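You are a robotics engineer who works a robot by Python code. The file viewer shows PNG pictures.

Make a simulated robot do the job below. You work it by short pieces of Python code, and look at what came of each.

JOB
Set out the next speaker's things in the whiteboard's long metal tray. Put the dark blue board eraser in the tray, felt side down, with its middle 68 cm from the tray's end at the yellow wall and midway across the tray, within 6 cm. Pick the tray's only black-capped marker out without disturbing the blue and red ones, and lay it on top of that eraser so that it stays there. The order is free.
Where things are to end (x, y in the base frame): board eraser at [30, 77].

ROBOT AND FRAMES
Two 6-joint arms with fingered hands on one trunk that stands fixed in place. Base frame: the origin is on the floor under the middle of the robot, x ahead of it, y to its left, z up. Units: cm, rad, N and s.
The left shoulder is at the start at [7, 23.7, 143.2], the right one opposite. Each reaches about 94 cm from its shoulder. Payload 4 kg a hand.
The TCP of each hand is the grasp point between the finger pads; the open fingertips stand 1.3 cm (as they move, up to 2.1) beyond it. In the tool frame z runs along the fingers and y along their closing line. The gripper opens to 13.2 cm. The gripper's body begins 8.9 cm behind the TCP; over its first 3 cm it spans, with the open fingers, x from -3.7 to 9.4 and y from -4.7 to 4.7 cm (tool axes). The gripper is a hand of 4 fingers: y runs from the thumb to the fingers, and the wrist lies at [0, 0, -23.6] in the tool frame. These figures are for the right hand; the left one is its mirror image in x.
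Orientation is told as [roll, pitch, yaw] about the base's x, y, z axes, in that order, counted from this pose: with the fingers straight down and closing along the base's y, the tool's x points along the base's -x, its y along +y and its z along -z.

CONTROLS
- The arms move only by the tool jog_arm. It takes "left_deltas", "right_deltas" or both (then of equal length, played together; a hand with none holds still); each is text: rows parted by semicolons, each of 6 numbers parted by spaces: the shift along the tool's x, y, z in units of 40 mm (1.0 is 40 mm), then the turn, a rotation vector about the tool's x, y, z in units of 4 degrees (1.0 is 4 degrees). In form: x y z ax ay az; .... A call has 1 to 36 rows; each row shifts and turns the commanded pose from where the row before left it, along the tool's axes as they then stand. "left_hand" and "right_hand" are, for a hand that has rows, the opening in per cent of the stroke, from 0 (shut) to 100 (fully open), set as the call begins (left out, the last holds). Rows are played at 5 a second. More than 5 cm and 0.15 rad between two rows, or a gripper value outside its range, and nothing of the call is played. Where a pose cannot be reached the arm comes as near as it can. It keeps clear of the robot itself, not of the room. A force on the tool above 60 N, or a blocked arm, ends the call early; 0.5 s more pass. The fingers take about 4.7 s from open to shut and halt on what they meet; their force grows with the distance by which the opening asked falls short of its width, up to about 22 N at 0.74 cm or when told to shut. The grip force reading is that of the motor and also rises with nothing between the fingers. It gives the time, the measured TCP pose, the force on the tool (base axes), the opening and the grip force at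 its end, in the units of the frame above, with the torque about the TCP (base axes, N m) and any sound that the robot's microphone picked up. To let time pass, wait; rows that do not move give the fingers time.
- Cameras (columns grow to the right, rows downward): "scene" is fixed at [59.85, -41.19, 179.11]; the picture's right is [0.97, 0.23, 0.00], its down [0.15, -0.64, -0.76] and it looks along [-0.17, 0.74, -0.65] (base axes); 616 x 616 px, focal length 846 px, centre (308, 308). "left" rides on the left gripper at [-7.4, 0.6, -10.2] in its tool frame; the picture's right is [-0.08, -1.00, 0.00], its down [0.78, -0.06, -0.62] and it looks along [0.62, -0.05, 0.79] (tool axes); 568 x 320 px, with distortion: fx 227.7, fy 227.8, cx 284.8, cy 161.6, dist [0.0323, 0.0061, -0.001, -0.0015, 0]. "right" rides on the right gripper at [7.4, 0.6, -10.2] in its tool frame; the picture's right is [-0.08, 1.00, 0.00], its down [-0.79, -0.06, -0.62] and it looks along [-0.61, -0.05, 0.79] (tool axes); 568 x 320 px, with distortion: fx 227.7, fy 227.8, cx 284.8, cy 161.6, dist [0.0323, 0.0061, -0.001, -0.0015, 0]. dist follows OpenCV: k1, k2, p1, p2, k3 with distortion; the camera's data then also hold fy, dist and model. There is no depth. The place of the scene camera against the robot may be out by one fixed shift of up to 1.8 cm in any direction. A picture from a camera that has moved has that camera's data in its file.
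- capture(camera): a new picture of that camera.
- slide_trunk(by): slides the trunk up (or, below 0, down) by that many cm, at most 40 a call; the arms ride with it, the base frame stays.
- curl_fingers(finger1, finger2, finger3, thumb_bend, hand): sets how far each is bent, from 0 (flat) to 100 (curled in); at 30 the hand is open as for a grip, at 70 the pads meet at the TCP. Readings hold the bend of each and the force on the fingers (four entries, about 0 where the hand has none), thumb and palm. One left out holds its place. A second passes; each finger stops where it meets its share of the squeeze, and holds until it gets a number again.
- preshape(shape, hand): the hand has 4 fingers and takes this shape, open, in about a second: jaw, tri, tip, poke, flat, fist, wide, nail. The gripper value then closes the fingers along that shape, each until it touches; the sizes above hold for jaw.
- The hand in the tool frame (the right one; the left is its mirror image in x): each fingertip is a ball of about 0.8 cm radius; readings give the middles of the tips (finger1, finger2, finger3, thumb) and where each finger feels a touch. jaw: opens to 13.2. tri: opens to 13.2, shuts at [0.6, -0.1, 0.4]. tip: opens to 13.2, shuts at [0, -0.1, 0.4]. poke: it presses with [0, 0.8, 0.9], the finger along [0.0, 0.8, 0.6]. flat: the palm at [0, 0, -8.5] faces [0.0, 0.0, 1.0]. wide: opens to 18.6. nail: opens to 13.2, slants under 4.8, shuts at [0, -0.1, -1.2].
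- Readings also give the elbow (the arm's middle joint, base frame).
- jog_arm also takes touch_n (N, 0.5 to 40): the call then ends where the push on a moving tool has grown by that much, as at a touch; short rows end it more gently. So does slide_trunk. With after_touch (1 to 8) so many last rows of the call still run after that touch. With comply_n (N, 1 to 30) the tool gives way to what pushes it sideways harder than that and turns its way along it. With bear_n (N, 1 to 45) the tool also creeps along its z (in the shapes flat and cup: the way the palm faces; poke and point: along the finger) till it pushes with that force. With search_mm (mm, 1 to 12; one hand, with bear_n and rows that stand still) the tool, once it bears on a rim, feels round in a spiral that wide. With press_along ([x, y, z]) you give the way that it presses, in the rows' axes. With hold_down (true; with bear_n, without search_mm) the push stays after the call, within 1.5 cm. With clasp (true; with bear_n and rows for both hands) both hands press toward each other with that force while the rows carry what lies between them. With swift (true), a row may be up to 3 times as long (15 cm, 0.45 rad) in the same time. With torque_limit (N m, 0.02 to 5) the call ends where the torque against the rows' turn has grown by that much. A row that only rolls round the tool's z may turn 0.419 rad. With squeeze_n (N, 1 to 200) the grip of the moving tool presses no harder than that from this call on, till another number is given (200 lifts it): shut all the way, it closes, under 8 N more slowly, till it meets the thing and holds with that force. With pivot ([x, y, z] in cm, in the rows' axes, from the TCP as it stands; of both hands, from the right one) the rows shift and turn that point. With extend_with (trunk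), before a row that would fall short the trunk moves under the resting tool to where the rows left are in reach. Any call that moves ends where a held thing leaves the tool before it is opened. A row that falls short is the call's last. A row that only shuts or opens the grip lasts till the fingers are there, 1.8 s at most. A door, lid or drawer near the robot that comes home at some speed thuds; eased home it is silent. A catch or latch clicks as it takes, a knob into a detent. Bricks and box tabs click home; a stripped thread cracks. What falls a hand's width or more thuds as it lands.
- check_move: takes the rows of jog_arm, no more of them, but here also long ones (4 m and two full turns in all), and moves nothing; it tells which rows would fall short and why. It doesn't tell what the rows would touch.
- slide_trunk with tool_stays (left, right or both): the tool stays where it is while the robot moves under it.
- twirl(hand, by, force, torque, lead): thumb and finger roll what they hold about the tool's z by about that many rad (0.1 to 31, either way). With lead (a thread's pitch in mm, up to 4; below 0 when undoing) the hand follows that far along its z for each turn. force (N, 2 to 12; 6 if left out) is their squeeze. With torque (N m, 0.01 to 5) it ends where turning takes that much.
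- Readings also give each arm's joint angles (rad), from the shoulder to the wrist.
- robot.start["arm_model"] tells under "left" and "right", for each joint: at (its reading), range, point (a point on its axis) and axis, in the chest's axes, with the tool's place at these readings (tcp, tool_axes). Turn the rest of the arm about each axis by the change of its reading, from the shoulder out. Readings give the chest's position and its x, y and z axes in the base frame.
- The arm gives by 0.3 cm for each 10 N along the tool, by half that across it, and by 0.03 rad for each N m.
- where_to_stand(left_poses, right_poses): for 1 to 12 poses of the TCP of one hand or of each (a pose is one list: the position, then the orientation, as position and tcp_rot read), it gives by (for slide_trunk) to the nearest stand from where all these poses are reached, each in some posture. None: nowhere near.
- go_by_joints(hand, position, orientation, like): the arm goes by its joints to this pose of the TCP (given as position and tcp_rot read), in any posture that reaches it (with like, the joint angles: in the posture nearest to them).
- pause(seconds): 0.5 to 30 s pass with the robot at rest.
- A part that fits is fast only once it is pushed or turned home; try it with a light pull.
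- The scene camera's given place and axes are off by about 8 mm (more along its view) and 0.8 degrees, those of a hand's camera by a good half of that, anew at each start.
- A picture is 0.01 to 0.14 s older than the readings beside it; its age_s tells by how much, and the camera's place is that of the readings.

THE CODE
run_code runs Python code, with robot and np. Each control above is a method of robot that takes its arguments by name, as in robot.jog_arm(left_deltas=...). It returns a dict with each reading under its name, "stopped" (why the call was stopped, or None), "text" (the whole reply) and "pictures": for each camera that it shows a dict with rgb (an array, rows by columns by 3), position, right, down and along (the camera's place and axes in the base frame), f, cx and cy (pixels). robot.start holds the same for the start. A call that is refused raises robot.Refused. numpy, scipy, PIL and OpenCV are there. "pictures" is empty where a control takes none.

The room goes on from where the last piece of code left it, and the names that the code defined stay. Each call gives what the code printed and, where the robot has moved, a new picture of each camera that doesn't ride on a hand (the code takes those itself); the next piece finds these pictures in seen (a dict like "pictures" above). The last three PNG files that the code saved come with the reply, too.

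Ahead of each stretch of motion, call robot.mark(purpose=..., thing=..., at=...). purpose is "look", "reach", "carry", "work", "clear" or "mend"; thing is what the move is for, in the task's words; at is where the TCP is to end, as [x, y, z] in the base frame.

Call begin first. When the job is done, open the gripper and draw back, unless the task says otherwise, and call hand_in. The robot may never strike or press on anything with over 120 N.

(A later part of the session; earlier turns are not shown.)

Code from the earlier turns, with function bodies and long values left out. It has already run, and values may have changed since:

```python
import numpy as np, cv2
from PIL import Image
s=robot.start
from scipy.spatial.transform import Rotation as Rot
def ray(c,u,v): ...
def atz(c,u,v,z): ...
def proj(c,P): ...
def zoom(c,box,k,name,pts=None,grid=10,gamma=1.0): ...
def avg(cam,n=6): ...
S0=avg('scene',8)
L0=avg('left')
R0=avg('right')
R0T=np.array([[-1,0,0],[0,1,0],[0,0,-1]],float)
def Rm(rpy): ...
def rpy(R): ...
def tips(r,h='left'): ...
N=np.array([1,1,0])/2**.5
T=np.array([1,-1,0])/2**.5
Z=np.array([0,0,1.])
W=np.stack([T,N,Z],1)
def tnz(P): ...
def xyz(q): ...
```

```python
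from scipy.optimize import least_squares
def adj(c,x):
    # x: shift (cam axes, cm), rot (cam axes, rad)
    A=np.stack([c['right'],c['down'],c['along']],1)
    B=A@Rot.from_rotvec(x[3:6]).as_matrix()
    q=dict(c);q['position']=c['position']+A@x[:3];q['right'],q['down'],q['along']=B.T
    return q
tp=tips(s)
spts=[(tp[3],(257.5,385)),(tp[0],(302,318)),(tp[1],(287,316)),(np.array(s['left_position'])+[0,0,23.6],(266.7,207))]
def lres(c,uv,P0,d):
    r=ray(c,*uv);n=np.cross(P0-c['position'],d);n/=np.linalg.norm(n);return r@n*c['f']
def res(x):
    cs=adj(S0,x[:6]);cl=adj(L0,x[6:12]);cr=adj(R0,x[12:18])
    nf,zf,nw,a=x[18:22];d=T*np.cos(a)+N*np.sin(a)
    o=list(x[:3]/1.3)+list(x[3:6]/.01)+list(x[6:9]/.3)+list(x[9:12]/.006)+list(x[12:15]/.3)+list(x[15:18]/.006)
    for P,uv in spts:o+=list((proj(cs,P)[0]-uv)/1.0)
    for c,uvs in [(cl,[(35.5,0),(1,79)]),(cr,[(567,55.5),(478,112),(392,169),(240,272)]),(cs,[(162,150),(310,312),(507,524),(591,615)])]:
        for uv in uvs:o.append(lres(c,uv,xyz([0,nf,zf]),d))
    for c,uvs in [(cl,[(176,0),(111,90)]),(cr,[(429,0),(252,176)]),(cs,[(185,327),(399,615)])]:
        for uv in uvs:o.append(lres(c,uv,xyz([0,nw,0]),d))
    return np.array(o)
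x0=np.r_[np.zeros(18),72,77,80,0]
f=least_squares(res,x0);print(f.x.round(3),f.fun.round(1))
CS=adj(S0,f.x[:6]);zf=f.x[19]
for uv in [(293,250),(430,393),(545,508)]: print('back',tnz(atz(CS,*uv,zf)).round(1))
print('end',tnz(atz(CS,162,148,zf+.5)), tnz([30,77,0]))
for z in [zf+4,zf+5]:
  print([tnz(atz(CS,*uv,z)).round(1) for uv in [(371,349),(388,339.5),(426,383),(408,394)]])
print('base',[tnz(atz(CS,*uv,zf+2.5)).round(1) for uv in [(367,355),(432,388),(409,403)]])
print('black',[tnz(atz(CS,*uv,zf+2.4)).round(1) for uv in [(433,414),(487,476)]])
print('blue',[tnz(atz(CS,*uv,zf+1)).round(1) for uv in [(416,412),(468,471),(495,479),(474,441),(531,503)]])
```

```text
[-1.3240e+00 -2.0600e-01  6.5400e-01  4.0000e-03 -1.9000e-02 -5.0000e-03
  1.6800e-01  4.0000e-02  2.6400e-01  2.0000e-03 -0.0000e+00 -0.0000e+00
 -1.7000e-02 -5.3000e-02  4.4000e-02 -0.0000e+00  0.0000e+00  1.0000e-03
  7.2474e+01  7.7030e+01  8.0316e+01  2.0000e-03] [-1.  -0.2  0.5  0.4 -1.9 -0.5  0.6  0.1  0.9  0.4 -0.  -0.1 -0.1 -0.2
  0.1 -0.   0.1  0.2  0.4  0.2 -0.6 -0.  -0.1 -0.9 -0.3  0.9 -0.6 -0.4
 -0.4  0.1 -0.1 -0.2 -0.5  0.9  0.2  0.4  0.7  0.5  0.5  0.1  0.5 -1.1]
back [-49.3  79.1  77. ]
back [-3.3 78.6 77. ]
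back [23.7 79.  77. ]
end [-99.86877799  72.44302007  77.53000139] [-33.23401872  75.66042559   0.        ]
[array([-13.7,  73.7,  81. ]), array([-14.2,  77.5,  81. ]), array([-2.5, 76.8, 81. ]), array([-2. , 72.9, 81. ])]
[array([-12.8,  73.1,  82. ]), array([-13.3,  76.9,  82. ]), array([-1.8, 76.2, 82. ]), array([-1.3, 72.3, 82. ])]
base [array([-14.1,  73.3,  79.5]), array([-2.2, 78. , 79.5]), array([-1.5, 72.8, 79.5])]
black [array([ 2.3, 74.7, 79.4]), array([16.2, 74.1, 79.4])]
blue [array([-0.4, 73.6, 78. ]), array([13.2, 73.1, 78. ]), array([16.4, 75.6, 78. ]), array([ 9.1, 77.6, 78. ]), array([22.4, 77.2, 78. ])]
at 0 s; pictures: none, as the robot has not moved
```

```python
AM=s['arm_model']['left']
def fk(q,chest=None):
    chest=np.array(s['chest position']) if chest is None else np.array(chest)
    R=np.eye(3);p=np.zeros(3);pts=[]
    for i in range(7):
        a=np.array(AM['axis'][i]);c=np.array(AM['point'][i]);pts.append(R@c+p+chest)
        if np.linalg.norm(a)<.5: continue
        Q=Rot.from_rotvec(a/np.linalg.norm(a)*(q[i]-AM['at'][i])).as_matrix()
        p=p+R@(c-Q@c);R=R@Q
    return R@np.array(AM['tcp'])+p+chest,R@np.array(AM['tool_axes']).T,np.array(pts)
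idx=[0,1,3,4,5,6];rg=np.array(AM['range'])[idx]
def ik(P,R,q0):
    def g(x):
        q=np.zeros(7);q[idx]=x;p,Q,_=fk(q)
        return np.r_[p-P,30*Rot.from_matrix(Q@R.T).as_rotvec()]
    f=least_squares(g,np.clip(np.array(q0)[idx],rg[:,0]+1e-4,rg[:,1]-1e-4),bounds=(rg[:,0],rg[:,1]))
    q=np.zeros(7);q[idx]=f.x;return q,np.linalg.norm(f.fun)
def ori(yaw,tilt):
    # yaw deg about z, then lean the wrist away from the board by tilt deg
    return Rot.from_rotvec(T*np.radians(tilt)).as_matrix()@Rm([0,0,np.radians(yaw)])
print(ori(-135,15).T@W)
def interp(keys,step=3.0,ang=7.0):
    out=[]
    for (P0,A),(P1,B) in zip(keys[:-1],keys[1:]):
        rv=Rot.from_matrix(A.T@B).as_rotvec()
        n=int(max(1,np.ceil(np.linalg.norm(P1-P0)/step),np.ceil(np.degrees(np.linalg.norm(rv))/ang)))
        for i in range(1,n+1): out.append((P0+(P1-P0)*i/n,A@Rot.from_rotvec(rv*i/n).as_matrix()))
    return out
def rows(cur,path):
    P,R=cur;o=[]
    for P1,R1 in path:
        o.append(np.r_[R.T@(P1-P)/4,np.degrees(Rot.from_matrix(R.T@R1).as_rotvec())/4]);P,R=P1,R1
    return '; '.join(' '.join('%.4f'%v for v in r) for r in o)
cur=(np.array(s['left_position']),Rm(s['left_tcp_rot']))
keys=[cur,(xyz([-8,70.5,93]),ori(-135,15)),(xyz([-8,75.5,81]),ori(-135,15)),(xyz([-33,75.5,79]),ori(-135,15)),(xyz([-20,68,92]),ori(-135,15)),(xyz([9,71,90]),ori(-225,12)),(xyz([9,74.4,80]),ori(-225,12)),(xyz([-33,75.5,81]),ori(-225,12))]
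q=s['left_joint angles']
for P,R in interp(keys,8,20):
    q,e=ik(P,R,q);pts=fk(q)[2];print(tnz(P).round(1),q.round(2),round(e,2),'elbow',tnz(pts[3]).round(0),'wrist',tnz(pts[5]).round(0))
print('B')
q=s['left_joint angles']
for P in [[9,74.4,80],[-33,75.5,81]]:
    q,e=ik(xyz(P),ori(-45,12),q);print(q.round(2),e)
```

```text
[[-1.71751178e-16  9.65925826e-01  2.58819045e-01]
 [ 1.00000000e+00  1.99673462e-16  3.74019027e-17]
 [ 9.64632707e-18  2.58819045e-01 -9.65925826e-01]]
[-8.7 55.4 95.5] [-0.51  1.18  0.    2.07  0.96 -1.34  1.72] 0.0 elbow [-38.  42. 130.] wrist [ -8.  55. 119.]
[-8.6 57.9 95. ] [-0.4   1.06  0.    2.01  0.87 -1.44  1.3 ] 0.0 elbow [-37.  41. 126.] wrist [ -7.  56. 119.]
[-8.5 60.4 94.6] [-0.34  1.    0.    1.95  0.79 -1.49  0.9 ] 0.0 elbow [-35.  41. 124.] wrist [ -6.  58. 118.]
[-8.4 62.9 94.2] [-0.29  0.96  0.    1.9   0.73 -1.48  0.51] 0.0 elbow [-34.  40. 123.] wrist [ -6.  59. 117.]
[-8.2 65.5 93.8] [-0.26  0.94  0.    1.84  0.69 -1.43  0.13] 0.0 elbow [-34.  40. 122.] wrist [ -7.  61. 117.]
[-8.1 68.  93.4] [-0.23  0.93  0.    1.78  0.68 -1.37 -0.25] 0.0 elbow [-33.  41. 122.] wrist [ -7.  62. 116.]
[-8.  70.5 93. ] [-0.19  0.93  0.    1.7   0.7  -1.3  -0.64] 0.0 elbow [-33.  41. 122.] wrist [ -8.  64. 116.]
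[-8. 73. 87.] [-0.07  0.76  0.    1.46  0.58 -1.23 -0.82] 0.0 elbow [-28.  40. 117.] wrist [ -8.  67. 110.]
[-8.  75.5 81. ] [ 0.08  0.64  0.    1.16  0.51 -1.1  -0.98] 0.0 elbow [-23.  41. 115.] wrist [ -8.  69. 104.]
[-14.2  75.5  80.5] [-0.03  0.74  0.    1.14  0.65 -1.01 -1.02] 0.0 elbow [-27.  40. 117.] wrist [-14.  69. 103.]
[-20.5  75.5  80. ] [-0.12  0.82  0.    1.09  0.8  -0.91 -1.1 ] 0.0 elbow [-30.  41. 119.] wrist [-20.  69. 103.]
[-26.7  75.5  79.5] [-0.18  0.88  0.    0.99  0.97 -0.81 -1.24] 0.0 elbow [-32.  41. 120.] wrist [-27.  69. 102.]
[-33.   75.5  79. ] [-0.19  0.92  0.    0.82  1.16 -0.74 -1.46] 0.0 elbow [-33.  41. 121.] wrist [-33.  69. 102.]
[-28.7  73.   83.3] [-0.45  1.06  0.    1.23  1.09 -0.74 -1.05] 0.0 elbow [-37.  40. 126.] wrist [-29.  67. 106.]
[-24.3  70.5  87.7] [-0.67  1.26  0.    1.51  1.04 -0.7  -0.67] 0.0 elbow [-39.  43. 133.] wrist [-24.  64. 110.]
[-20.  68.  92.] [-0.9   1.57  0.    1.71  0.99 -0.6  -0.23] 1.01 elbow [-36.  48. 141.] wrist [-19.  62. 114.]
[-14.2  68.6  91.6] [-1.15  1.97  0.    1.73  0.9  -0.36 -0.04] 0.0 elbow [-25.  55. 146.] wrist [-14.  63. 114.]
[-8.4 69.2 91.2] [-1.15  2.12  0.    1.76  0.97 -0.33 -0.27] 2.22 elbow [-20.  56. 148.] wrist [-10.  63. 116.]
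[-2.6 69.8 90.8] [-1.15  2.28  0.    1.76  1.09 -0.29 -0.55] 4.42 elbow [-15.  57. 150.] wrist [ -5.  64. 118.]
[ 3.2 70.4 90.4] [-1.15  2.44  0.    1.74  1.28 -0.25 -0.89] 6.58 elbow [ -9.  57. 152.] wrist [  0.  64. 119.]
[ 9. 71. 90.] [-1.15  2.57  0.    1.71  1.51 -0.21 -1.31] 8.76 elbow [ -5.  56. 153.] wrist [  4.  64. 121.]
[ 9.  72.7 85. ] [-1.15  2.54  0.    1.71  1.44 -0.2  -1.28] 13.7 elbow [ -6.  56. 152.] wrist [  3.  64. 121.]
[ 9.  74.4 80. ] [-1.15  2.48  0.    1.71  1.35 -0.2  -1.25] 18.68 elbow [ -8.  56. 152.] wrist [  2.  65. 120.]
[ 2.  74.6 80.2] [-1.15  2.28  0.    1.71  1.22 -0.22 -1.31] 16.58 elbow [-15.  57. 150.] wrist [ -5.  65. 118.]
[-5.  74.8 80.3] [-1.15  2.1   0.    1.68  1.16 -0.24 -1.44] 14.45 elbow [-21.  56. 148.] wrist [-11.  66. 116.]
[-12.   74.9  80.5] [-1.15  1.93  0.    1.63  1.17 -0.25 -1.62] 12.39 elbow [-26.  55. 146.] wrist [-17.  65. 114.]
[-19.   75.1  80.7] [-1.15  1.8   0.    1.55  1.26 -0.24 -1.86] 10.57 elbow [-30.  52. 144.] wrist [-23.  65. 113.]
[-26.   75.3  80.8] [-1.15  1.68  0.    1.46  1.46 -0.23 -2.18] 9.17 elbow [-33.  50. 142.] wrist [-28.  65. 112.]
[-33.   75.5  81. ] [-1.15  1.59  0.    1.35  1.76 -0.23 -2.59] 8.36 elbow [-36.  48. 141.] wrist [-34.  65. 111.]
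B
[ 0.42  0.33  0.    0.9   0.18 -1.18  0.62] 6.482307413239623e-14
[-0.21  0.97  0.    0.87  1.19 -0.82  0.14] 6.746780582290929e-14
at 0 s; pictures: none, as the robot has not moved
```

```python
qs=[0,.7,0,1.1,.6,-1,-2.4]
for tilt in (10,20):
  for P in [[9,74.4,80],[9,73,88],[-8,73,88],[-20,73,87],[-33,74,87],[-33,75.5,81]]:
    q,e=ik(xyz(P),ori(-225,tilt),qs);pts=fk(q)[2];print(tilt,P,q.round(2),round(e,2),tnz(pts[3]).round(0))
def smooth(keys,n):
    # single eased segment
    (P0,A),(P1,B)=keys;rv=Rot.from_matrix(A.T@B).as_rotvec();o=[]
    for i in range(1,n+1):
        u=i/n;u=.5*u+.5*(3*u*u-2*u**3);o.append((P0+(P1-P0)*u,A@Rot.from_rotvec(rv*u).as_matrix()))
    return o
def camat(P,R):
    A=Rm(s['left_tcp_rot']);P0=np.array(s['left_position']);c=dict(L0)
    c['position']=P+R@A.T@(L0['position']-P0)
    for k in('right','down','along'):c[k]=R@A.T@L0[k]
    return c
P1=xyz([-7,71.5,91]);R1=ori(-135,15)
print(proj(camat(P1,R1),xyz([[-14,75,81],[-2,75,81],[2,74.5,79.5],[16,74.5,79.5],[-8,72.4,77],[-8,79,77]])))
print(robot.check_move(left_deltas=rows(cur,smooth([cur,(P1,R1)],21)))['text'])
```

```text
10 [9, 74.4, 80] [ 0.45  0.33  0.    0.86  0.21 -1.19 -2.55] 0.0 [ -8.  42. 114.]
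10 [9, 73, 88] [ 0.34  0.38  0.    1.24  0.25 -1.47 -2.48] 0.0 [-11.  41. 113.]
10 [-8, 73, 88] [-0.02  0.77  0.    1.42  0.67 -1.32 -2.44] 0.0 [-27.  41. 118.]
10 [-20, 73, 87] [-0.3   1.03  0.    1.37  0.98 -1.03 -2.49] 0.0 [-35.  42. 125.]
10 [-33, 74, 87] [-0.53  1.2   0.    1.15  1.4  -0.78 -2.8 ] 0.0 [-38.  43. 131.]
10 [-33, 75.5, 81] [-0.19  0.96  0.    0.86  1.18 -0.86 -3.  ] 0.41 [-33.  42. 123.]
20 [9, 74.4, 80] [ 0.32  0.31  0.    1.03  0.07 -1.1  -2.44] 0.0 [-10.  39. 112.]
20 [9, 73, 88] [ 0.24  0.35  0.    1.37  0.11 -1.36 -2.41] 0.0 [-13.  38. 111.]
20 [-8, 73, 88] [-0.13  0.78  0.    1.54  0.52 -1.18 -2.3 ] 0.0 [-30.  39. 118.]
20 [-20, 73, 87] [-0.45  1.07  0.    1.49  0.8  -0.84 -2.26] 0.0 [-37.  41. 126.]
20 [-33, 74, 87] [-0.75  1.28  0.    1.29  1.26 -0.47 -2.5 ] 0.0 [-39.  43. 134.]
20 [-33, 75.5, 81] [-0.36  0.98  0.    1.    1.14 -0.62 -2.85] 0.0 [-36.  40. 124.]
[[356.48557976  99.35098896]
 [228.69313369  89.74317245]
 [186.88897268  71.57009303]
 [ 16.00541012  54.11205761]
 [296.21299611  45.14373324]
 [289.84757248 101.97432149]]
every row is in reach
left fingertips at the last pose, as now bent (base frame): [[49.3, 48.8, 89.9], [50.9, 50.3, 90.5], [52.4, 51.9, 91.1], [40.3, 60.9, 90.6]]
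at 0 s; pictures: scene
```

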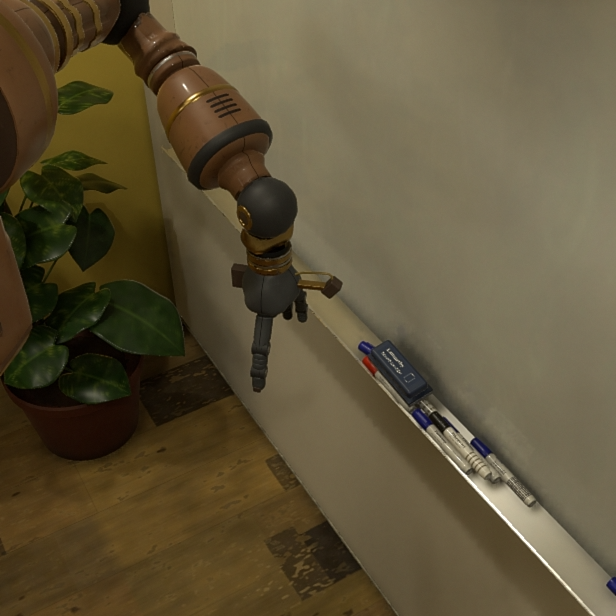

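```python
LOG=[]
def show(r):
    print('stopped',r['stopped'],'| tnz',tnz(r['left_position']).round(2),'rot',r['left_tcp_rot'],'F(tnz)',tnz(r['left_wrist_force']).round(1),'open',r['left_opening'],'grip',r['left_grip_force'],'ff',r['left_finger forces'],'q',r['left_joint angles'])
def go(path,**kw):
    global cur,last
    r=robot.jog_arm(left_deltas=rows(cur,path),**kw);last=r
    cur=path[-1] if not r['stopped'] else (np.array(r['left_position']),Rm(r['left_tcp_rot']))
    show(r);return r
def snap():
    l=avg('left');sc=avg('scene');LOG.append((last,l,sc));return l,sc
robot.mark(purpose='reach',thing='dark blue board eraser',at=xyz([-8,75.5,81]).round(1).tolist())
r=go(smooth([cur,(P1,R1)],21));print(r['text'])
L1,S1=snap()
zoom(L1,(0,0,568,320),2.5,'a.png',grid=20,gamma=.8)
zoom(L1,(180,20,420,160),6,'b.png',gamma=.7)
```

```text
stopped None | tnz [-6.99 71.61 90.95] rot [0.0, 0.259, -2.353] F(tnz) [-0.5  0.2  0.3] open 13.2 grip 0.0 ff [0.1, 0.0, 0.1, 0.1, 0.1, 0.1] q [-0.11, 0.826, 0.0, 1.614, 0.628, -1.316, -0.717]
time_s: 4.8
left_position: [45.69, 55.58, 90.95]
left_tcp_rot: [0.0, 0.259, -2.353]
left_wrist_force: [-0.2, 0.5, 0.3]
left_moment: [-0.01, -0.02, -0.01]
left_opening: 13.2
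left_grip_force: 0.0
left_shape: jaw
left_bend: [30.0, 30.0, 30.0, 30.0]
left_finger forces: [0.1, 0.0, 0.1, 0.1, 0.1, 0.1]
left_fingertips: [[-2.29, 7.35, 0.53], [-0.01, 7.43, 0.49], [2.26, 7.41, 0.49], [-0.02, -7.68, 0.43]]
left_joint angles: [-0.11, 0.826, 0.0, 1.614, 0.628, -1.316, -0.717]
left_elbow: [7.4, 49.99, 118.73]
right_position: [69.98, -23.75, 111.03]
right_tcp_rot: [0.0, 0.0, 0.0]
right_wrist_force: [0.2, -0.2, 0.2]
right_moment: [0.03, 0.03, -0.02]
right_opening: 13.22
right_grip_force: 0.0
right_shape: jaw
right_bend: [30.0, 30.0, 30.0, 30.0]
right_finger forces: [0.0, 0.0, 0.1, 0.0, 0.1, 0.1]
right_fingertips: [[2.34, 7.32, 0.47], [0.04, 7.46, 0.5], [-2.26, 7.41, 0.53], [-0.03, -7.43, 0.38]]
right_joint angles: [0.916, 0.0, 0.0, 1.07, 0.0, -1.986, -1.571]
right_elbow: [37.5, -23.64, 123.9]
left joints allow a turn about the tool's z of: [2.269, -3.665]
trunk travel left (down, up): [-91.5, 2.5]
chest position: [0.13, -0.03, 143.26]
chest axes: [[1.0, 0.0001, -0.0004], [-0.0001, 1.0, 0.0], [0.0004, 0.0, 1.0]]
at 5 s; pictures: scene, a.png, b.png
```

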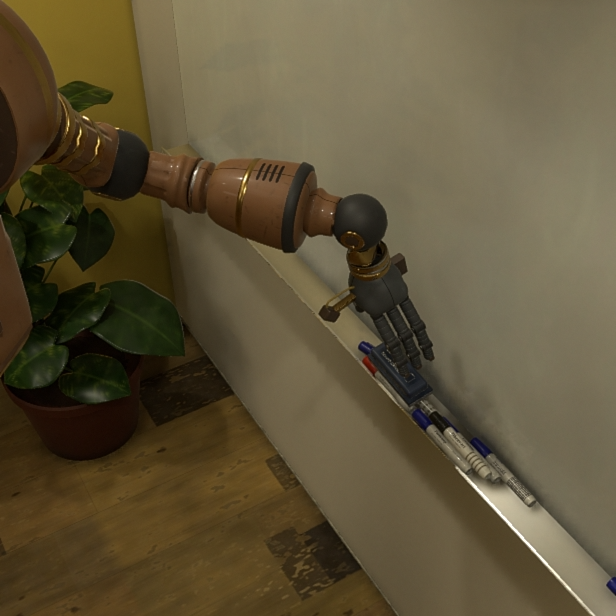

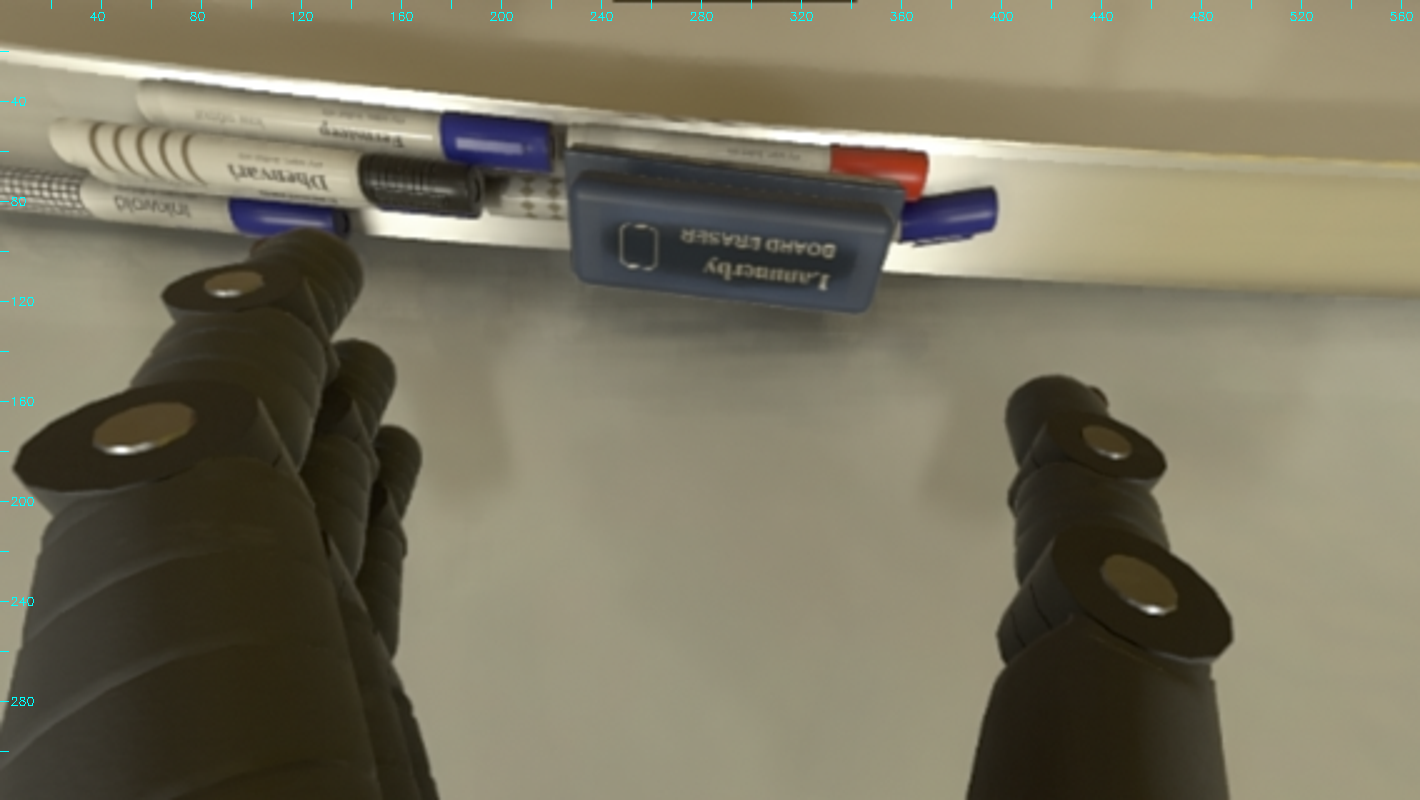

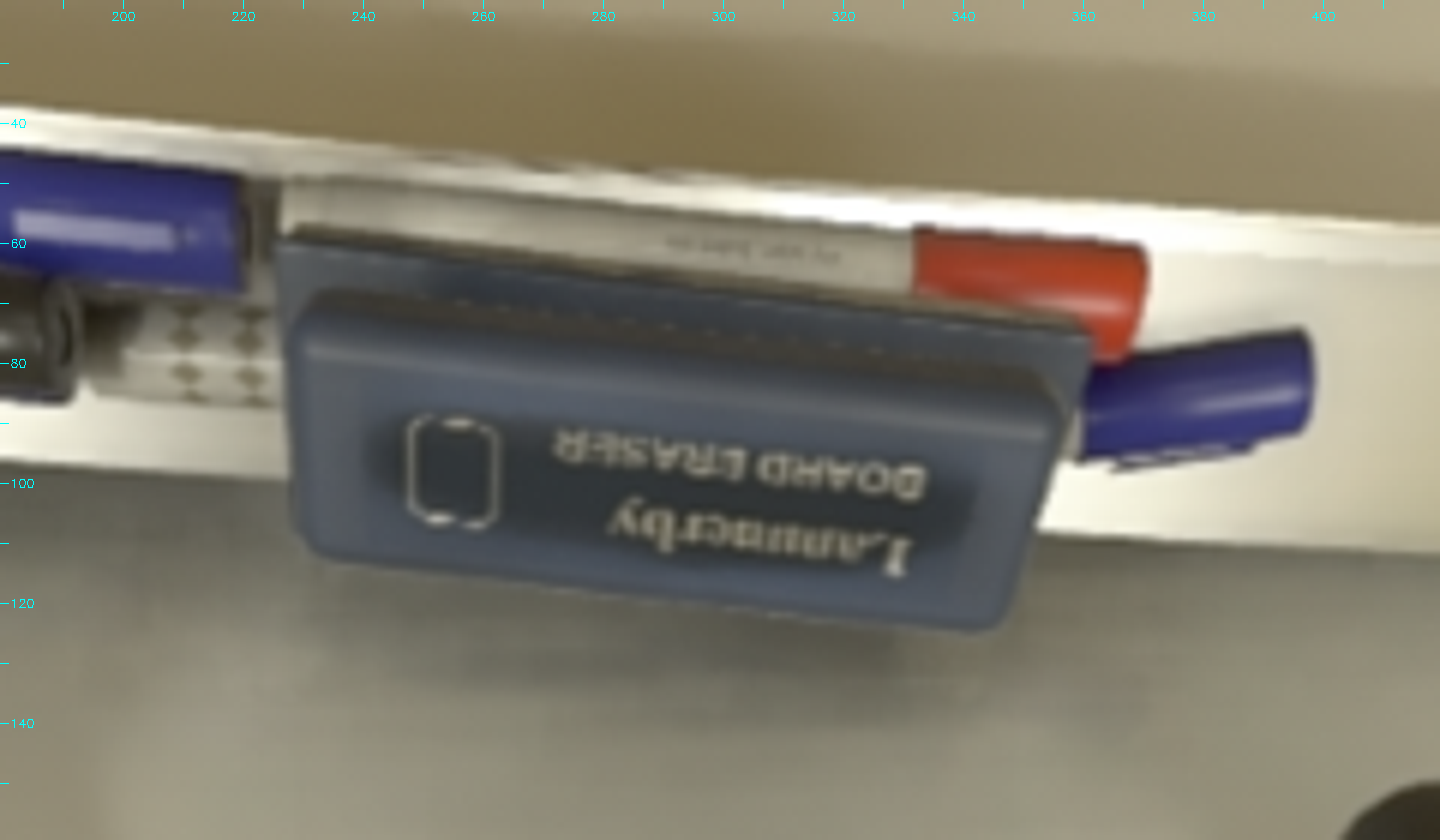

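```python
zoom(L1,(0,5,240,125),6,'a.png',gamma=.9)
zoom(S1,(310,180,460,410),5,'b.png',gamma=.6,pts=np.r_[proj(CS,tips(last)),proj(CS,np.array(last['left_position'])-23.6*Rm(last['left_tcp_rot'])[:,2])])
zoom(S0,(350,330,450,430),11,'c.png',gamma=.6,grid=5)
```

```text
at 5 s; pictures: a.png, b.png, c.png
```

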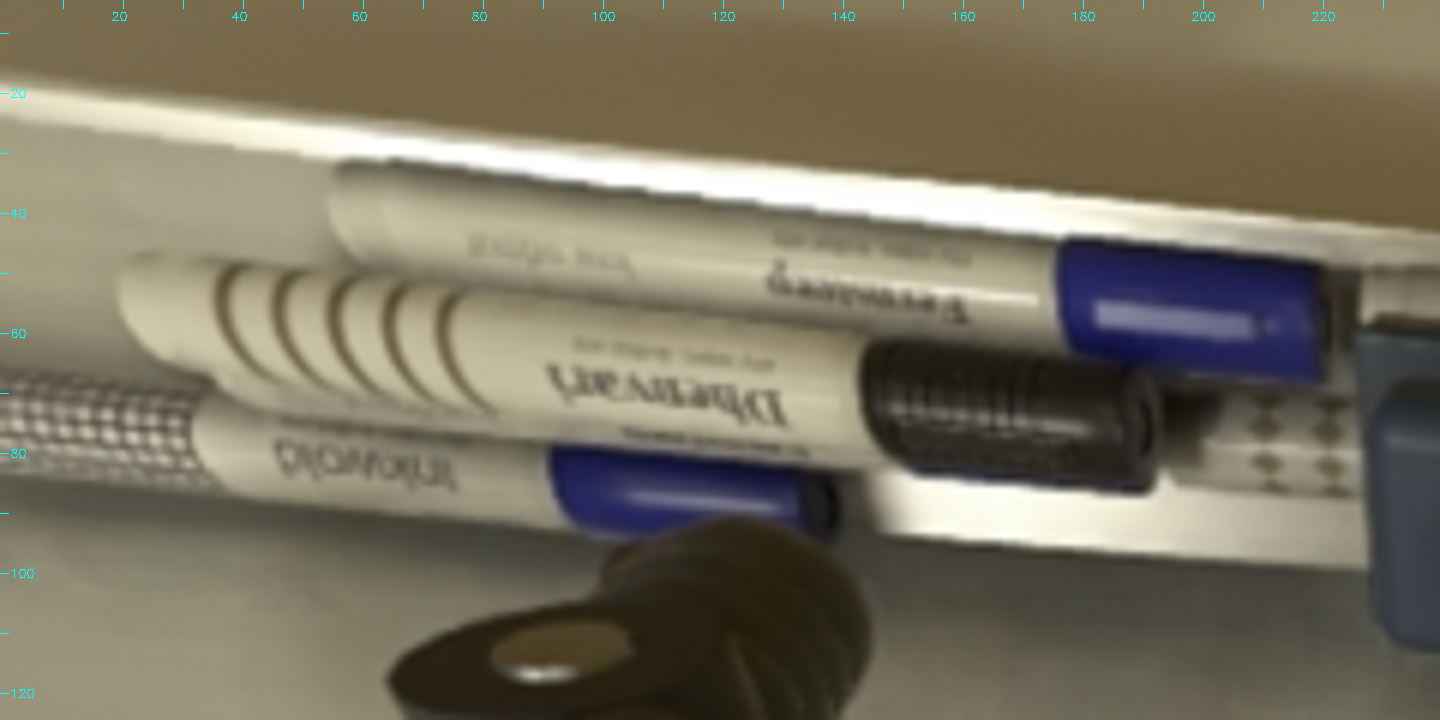

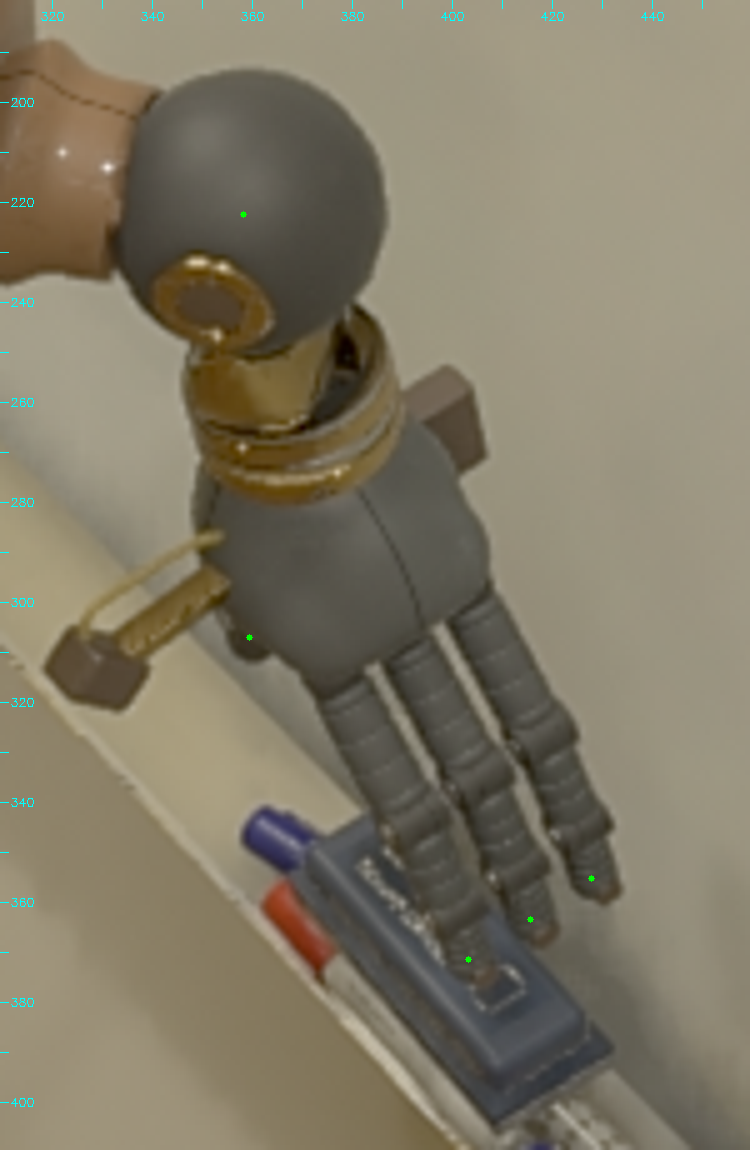

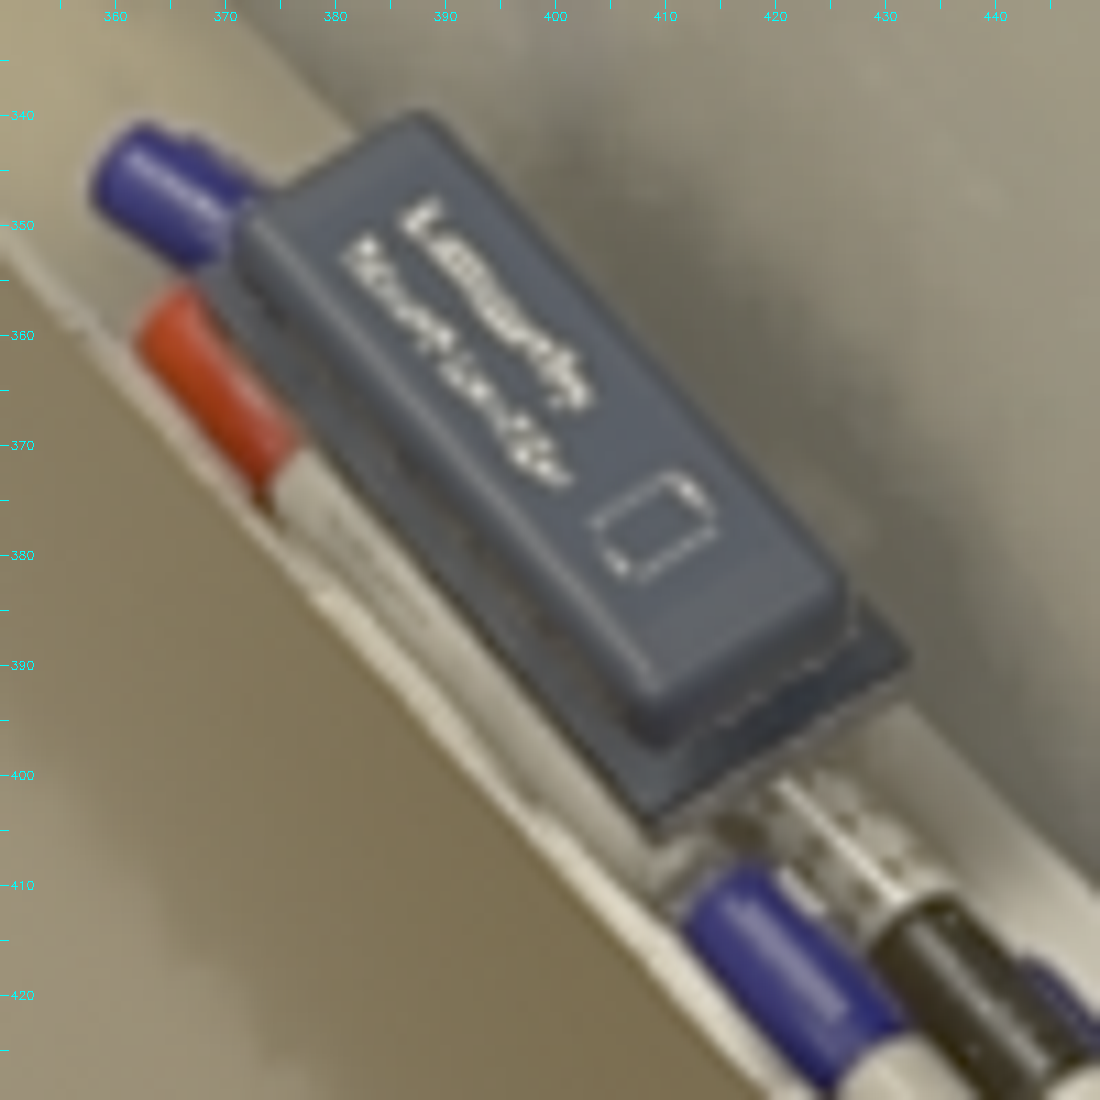

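```python
r1=last;tp1=tips(r1)
spts+= [(tp1[0],(404,371.5)),(tp1[1],(416.3,363.3)),(tp1[2],(428.7,355.2)),(np.array(r1['left_position'])-23.6*Rm(r1['left_tcp_rot'])[:,2],(360,222))]
M={'logo':((255,98),(409,377.2)),'bFR':((225.5,60.5),(408.5,403.5)),'bFL':((361.5,76),(366.7,355)),'L':((329,112),(387.7,349.3)),'B':((331,99.5),(382.3,353)),'R':((273.5,93.5),(399.5,372.3)),
 'D':((127,72.5),(453,434)),'i':((92.5,68.5),(463.5,446)),'F':((159,56),(435.5,431.5)),'Iw':((74,83.5),(494,461.5)),'d':((47.5,81),(504,472.5))}
names=list(M)
def tri(obs):
    A=np.zeros((3,3));b=np.zeros(3)
    for c,uv in obs:
        d=ray(c,*uv);Q=np.eye(3)-np.outer(d,d);A+=Q;b+=Q@c['position']
    return np.linalg.solve(A,b)
def res2(x):
    o=list(res(x[:22]));cs=adj(S0,x[:6]);cl=adj(L1,x[6:12]);nf,zf,nw,a=x[18:22];d=T*np.cos(a)+N*np.sin(a)
    nb,zb=x[22:24]
    for uv in [(1,17.5),(120,30),(235,42),(419,56.5)]:o.append(.5*lres(cl,uv,xyz([0,nf,zf]),d))
    for uv in [(160,94),(226,99.5),(353,108),(419,111.5)]:o.append(lres(cl,uv,xyz([0,nb,zb]),d))
    for uv in [(293,250),(370.5,330),(431.5,393.5),(545,508)]:o.append(lres(cs,uv,xyz([0,nb,zb]),d))
    for i,k in enumerate(names):
        P=x[24+3*i:27+3*i];o+=list(proj(cl,P)[0]-M[k][0])+list((proj(cs,P)[0]-M[k][1])/.6)
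    return np.array(o)
x0=np.r_[f.x,79,76.5,np.concatenate([tri([(L1,M[k][0]),(CS,M[k][1])]) for k in names])]
f2=least_squares(res2,x0);print(f2.x[:24].round(3),f2.fun.round(1))
CS=adj(S0,f2.x[:6]);XL=f2.x[6:12];CL=adj(L1,XL)
for i,k in enumerate(names):print(k,tnz(f2.x[24+3*i:27+3*i]).round(2))
zt=f2.x[26]
print('top L',[tnz(atz(CL,*uv,zt-.3)).round(2) for uv in [(228,77),(228.5,95),(230,111),(356,92),(351,108),(347,123),(290,119),(290,83)]])
print('top S',[tnz(atz(CS,*uv,zt-.3)).round(2) for uv in [(371,350),(388,339.5),(426.5,383),(408.5,394)]])
print(tnz(atz(CS,432.5,389,f2.x[29])))
```

```text
[-1.5160e+00 -3.7000e-01  1.1330e+00  3.0000e-03 -1.8000e-02 -8.0000e-03
  2.8700e-01 -2.9900e-01  3.2800e-01  5.0000e-03  1.0000e-03  6.0000e-03
  1.2000e-02 -1.0000e-02  2.9000e-02 -1.0000e-03  1.0000e-03  1.0000e-03
  7.2267e+01  7.7377e+01  8.0488e+01  4.0000e-03  7.9657e+01  7.5966e+01] [-1.2 -0.3  0.9  0.3 -1.8 -0.8  1.  -1.   1.1  0.9  0.2  0.9  0.  -0.
  0.1 -0.2  0.2  0.2  0.4  0.5 -0.3 -0.1  0.1 -1.1  0.3  0.5 -0.4  0.3
 -0.   0.4 -0.3  0.3 -0.9  0.1 -0.7 -0.6 -0.3  0.1  0.  -0.2 -0.2  0.9
  0.   0.1  0.9  0.2  0.4  0.2  0.5 -1.2 -0.2  0.5  0.4  0.2  0.  -0.3
 -0.1  0.4 -0.8 -0.1  0.8 -0.1  0.   0.2 -0.1  0.2  0.  -0.2  0.2 -0.1
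 -0.   0.  -0.   0.  -0.  -0.3  0.1 -0.2  0.   0.1 -0.1  0.1  0.   0.1
 -0.1  0.1 -0.   0.  -0.   0.   0.  -0.2  0.1 -0.1  0.  -0.3  0.2 -0.2
 -0.   0.  -0.   0.   0.  -0.4  0.2 -0.3]
logo [-4.57 74.81 81.67]
bFR [-1.8  72.97 79.13]
bFL [-14.02  73.09  79.7 ]
L [-11.35  75.38  82.1 ]
B [-11.3   74.26  81.81]
R [-6.2  74.11 81.76]
D [ 7.13 74.82 79.5 ]
i [ 9.86 74.68 79.58]
F [ 4.43 73.72 78.11]
Iw [13.79 77.51 78.26]
d [16.12 77.49 78.23]
top L [array([-2.36, 73.12, 81.37]), array([-2.18, 74.91, 81.37]), array([-2.1 , 76.75, 81.37]), array([-13.41,  73.62,  81.37]), array([-13.52,  75.37,  81.37]), array([-13.7 ,  77.25,  81.37]), array([-7.94, 77.23, 81.37]), array([-7.56, 73.21, 81.37])]
top S [array([-13.25,  73.36,  81.37]), array([-13.9 ,  77.26,  81.37]), array([-2.32, 76.67, 81.37]), array([-1.85, 72.79, 81.37])]
[-2.39120775 78.16173176 79.13164882]
at 5 s; pictures: none, as the robot has not moved
```

```python
def toolcam(c,r):
    A=Rm(r['left_tcp_rot']);P=np.array(r['left_position']);q=dict(c);q['position']=A.T@(c['position']-P)
    for k in('right','down','along'):q[k]=A.T@c[k]
    return q
# far face of the small box on the hand (board side)
for r_,uv,y in[(s,(231,285),-1),(r1,(407,269),1),(r1,(404,256),1)]:
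    c=toolcam(CS,r_);d=ray(c,*uv);print((c['position']+d*(y-c['position'][1])/d[1]).round(1))
RE=ori(-137,12)
r=go(smooth([cur,(xyz([-7.75,74.4,84.6]),RE)],7))
L2,S2=snap();CL2=adj(L2,XL)
PE=f2.x[24:].reshape(-1,3)
zoom(L2,(0,0,568,320),2.5,'a.png',grid=20,gamma=.8,pts=proj(CL2,PE))
zoom(L2,(170,40,410,180),6,'b.png',gamma=.7,pts=proj(CL2,PE))
zoom(S2,(320,200,500,440),5,'c.png',gamma=.6,pts=proj(CS,tips(last)))
```

```text
[  5.3  -1.  -10.9]
[  5.1   1.  -11.4]
[  5.    1.  -14.1]
stopped None | tnz [-7.76 74.37 84.41] rot [-0.005, 0.206, -2.395] F(tnz) [-0.1 -0.5 -0.3] open 13.2 grip 0.0 ff [0.0, 0.1, 0.1, 0.0, 0.0, 0.1] q [0.044, 0.696, 0.0, 1.29, 0.59, -1.232, -0.976]
at 6 s; pictures: scene, a.png, b.png, c.png
```

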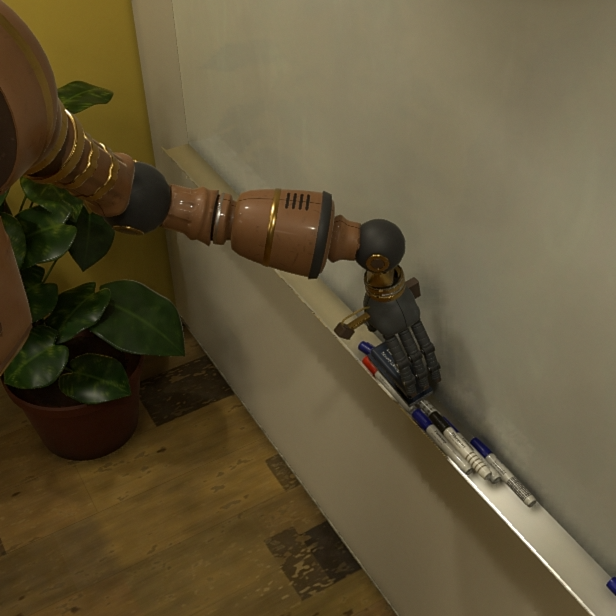

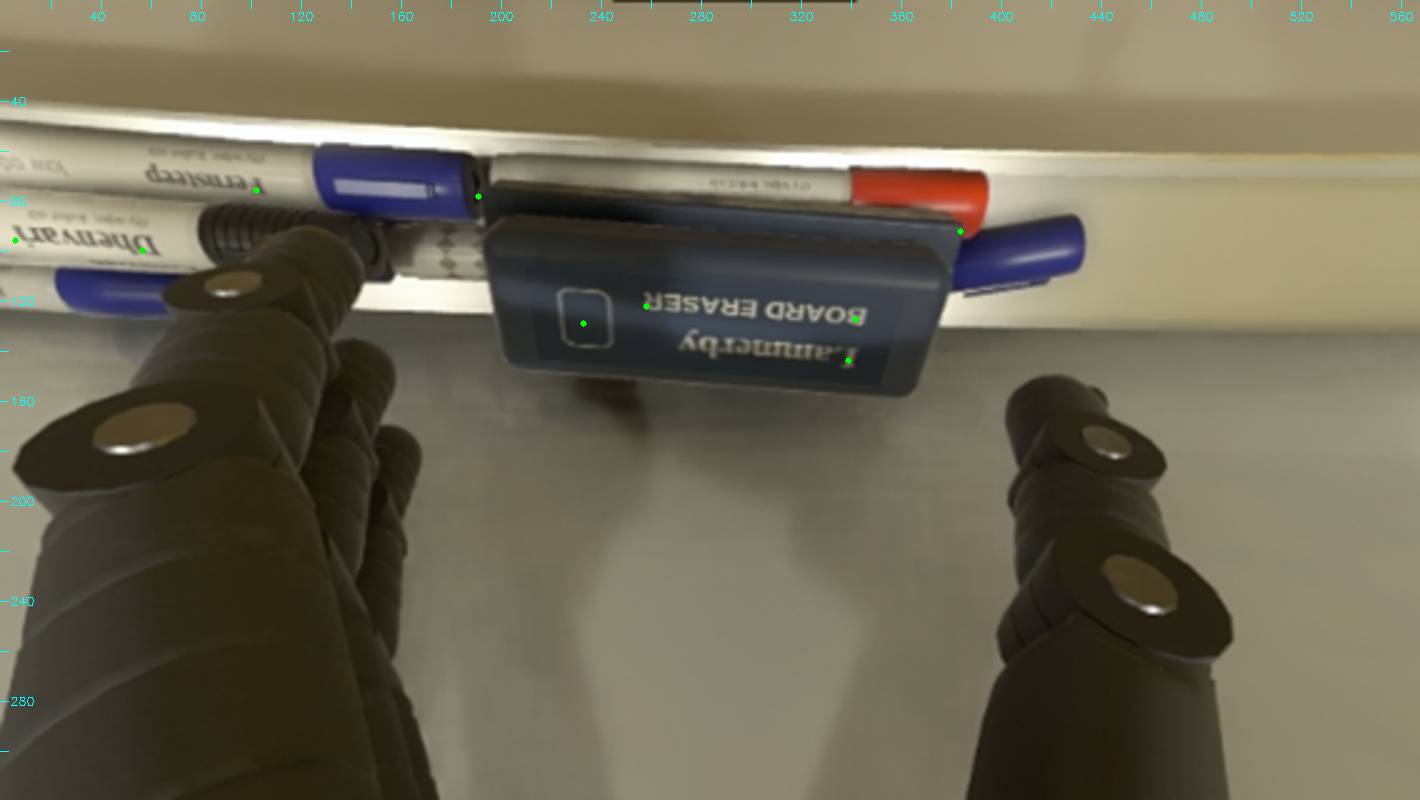

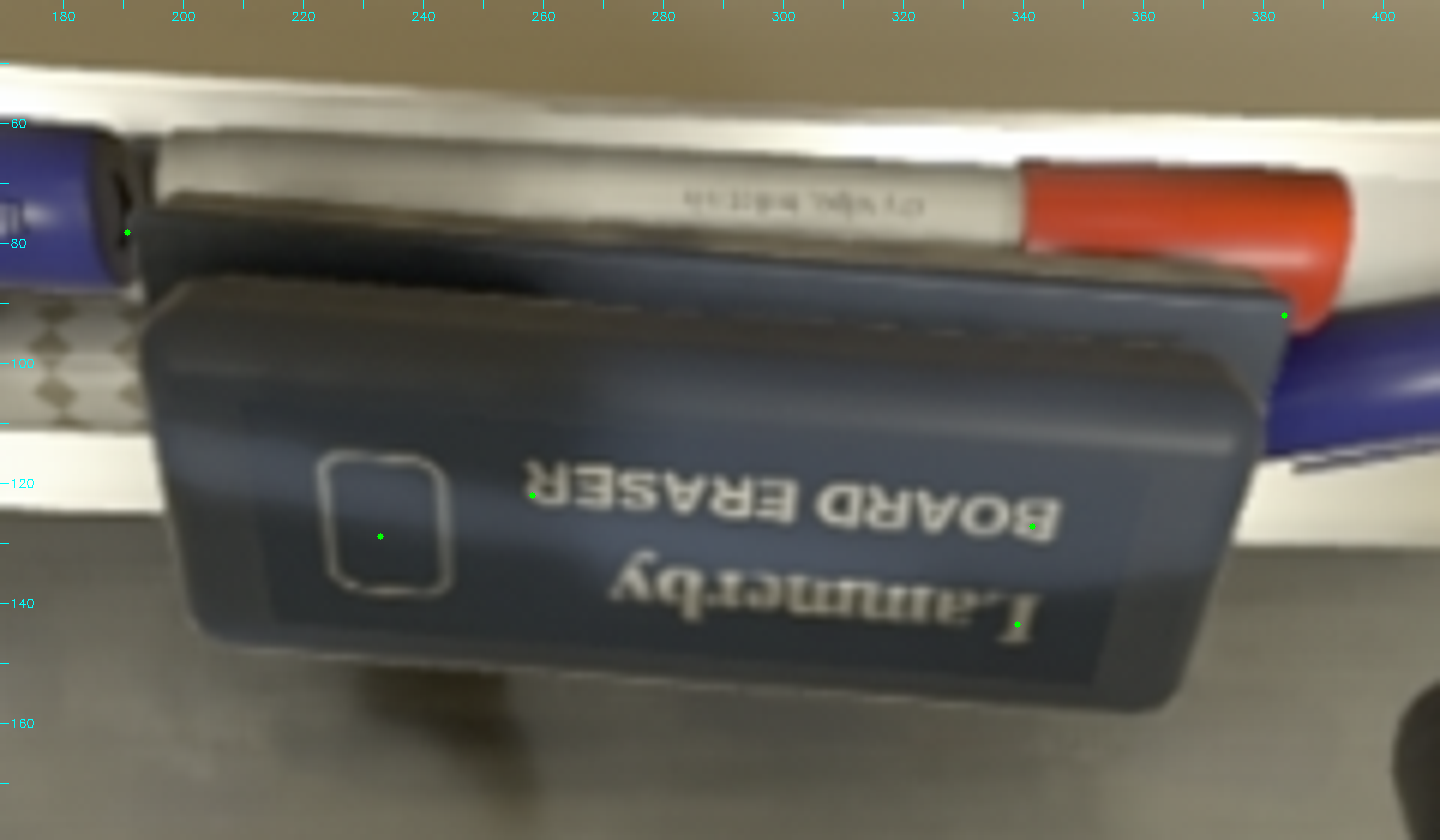

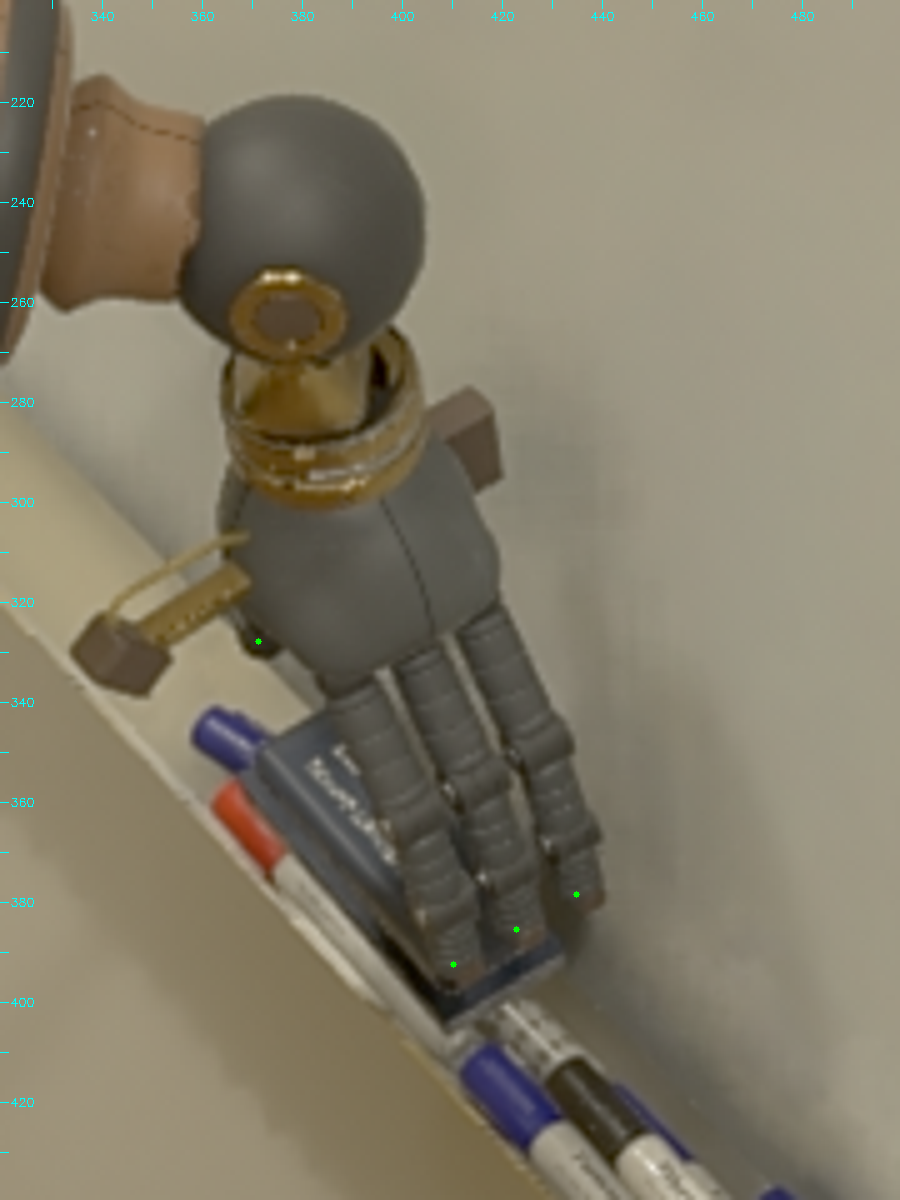

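```python
r=go(smooth([cur,(xyz([-7.75,74.9,81.95]),RE)],5),touch_n=4)
if not r['stopped']:
    r=go([cur]*5,left_hand=76,squeeze_n=9)
    print('\n'.join(l for l in r['text'].split('\n') if not l.startswith('right')))
L3,S3=snap();CL3=adj(L3,XL)
zoom(L3,(0,0,568,320),2.5,'a.png',grid=20,gamma=.7,pts=proj(CL3,PE))
zoom(S3,(340,300,480,440),7,'c.png',gamma=.6,pts=proj(CS,tips(last)))
print(tnz(tips(last)))
```

```text
stopped None | tnz [-7.77 74.79 81.97] rot [-0.005, 0.206, -2.395] F(tnz) [ 0.2 -0.5  0.2] open 13.2 grip 0.0 ff [0.0, 0.1, 0.1, 0.0, 0.1, 0.0] q [0.087, 0.649, 0.0, 1.178, 0.555, -1.171, -1.03]
stopped None | tnz [-7.74 74.84 82.04] rot [0.001, 0.207, -2.394] F(tnz) [-0.4 -0.5  1.6] open 9.66 grip 4.1 ff [0.6, 4.6, 0.9, 0.0, 4.6, 0.0] q [0.086, 0.653, 0.0, 1.182, 0.562, -1.169, -1.028]
time_s: 10.2
left_position: [47.45, 58.39, 82.04]
left_tcp_rot: [0.001, 0.207, -2.394]
left_wrist_force: [-0.6, -0.1, 1.6]
left_mean force: [-0.06, 0.03, 1.24]
left_moment: [-0.13, -0.14, -0.03]
left_opening: 9.66
left_grip_force: 4.1
left_shape: jaw
left_bend: [43.0, 39.0, 43.0, 40.0]
left_finger forces: [0.6, 4.6, 0.9, 0.0, 4.6, 0.0]
left_fingertips: [[-2.23, 5.34, 0.43], [0.01, 5.86, 0.52], [2.3, 5.18, 0.64], [0.0, -5.9, 0.37]]
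left_touch: [[-1.65, 5.22, 0.84], [-0.27, 6.02, 1.2], [1.82, 5.43, 1.47], [0.01, -5.15, 0.51]]
left_joint angles: [0.086, 0.653, 0.0, 1.182, 0.562, -1.169, -1.028]
left_elbow: [12.33, 45.27, 115.12]
left joints allow a turn about the tool's z of: [1.92, -4.014]
trunk travel left (down, up): [-91.5, 2.5]
chest position: [0.1, -0.05, 143.26]
chest axes: [[1.0, 0.0001, -0.0001], [-0.0001, 1.0, 0.0001], [0.0001, -0.0001, 1.0]]
[[ -2.47832487  72.54471371  81.16608543]
 [ -1.87505491  74.73404719  81.53889142]
 [ -2.46880508  77.02404073  81.89143973]
 [-13.62823966  75.14036856  81.67212494]]
at 10 s; pictures: scene, a.png, c.png
```

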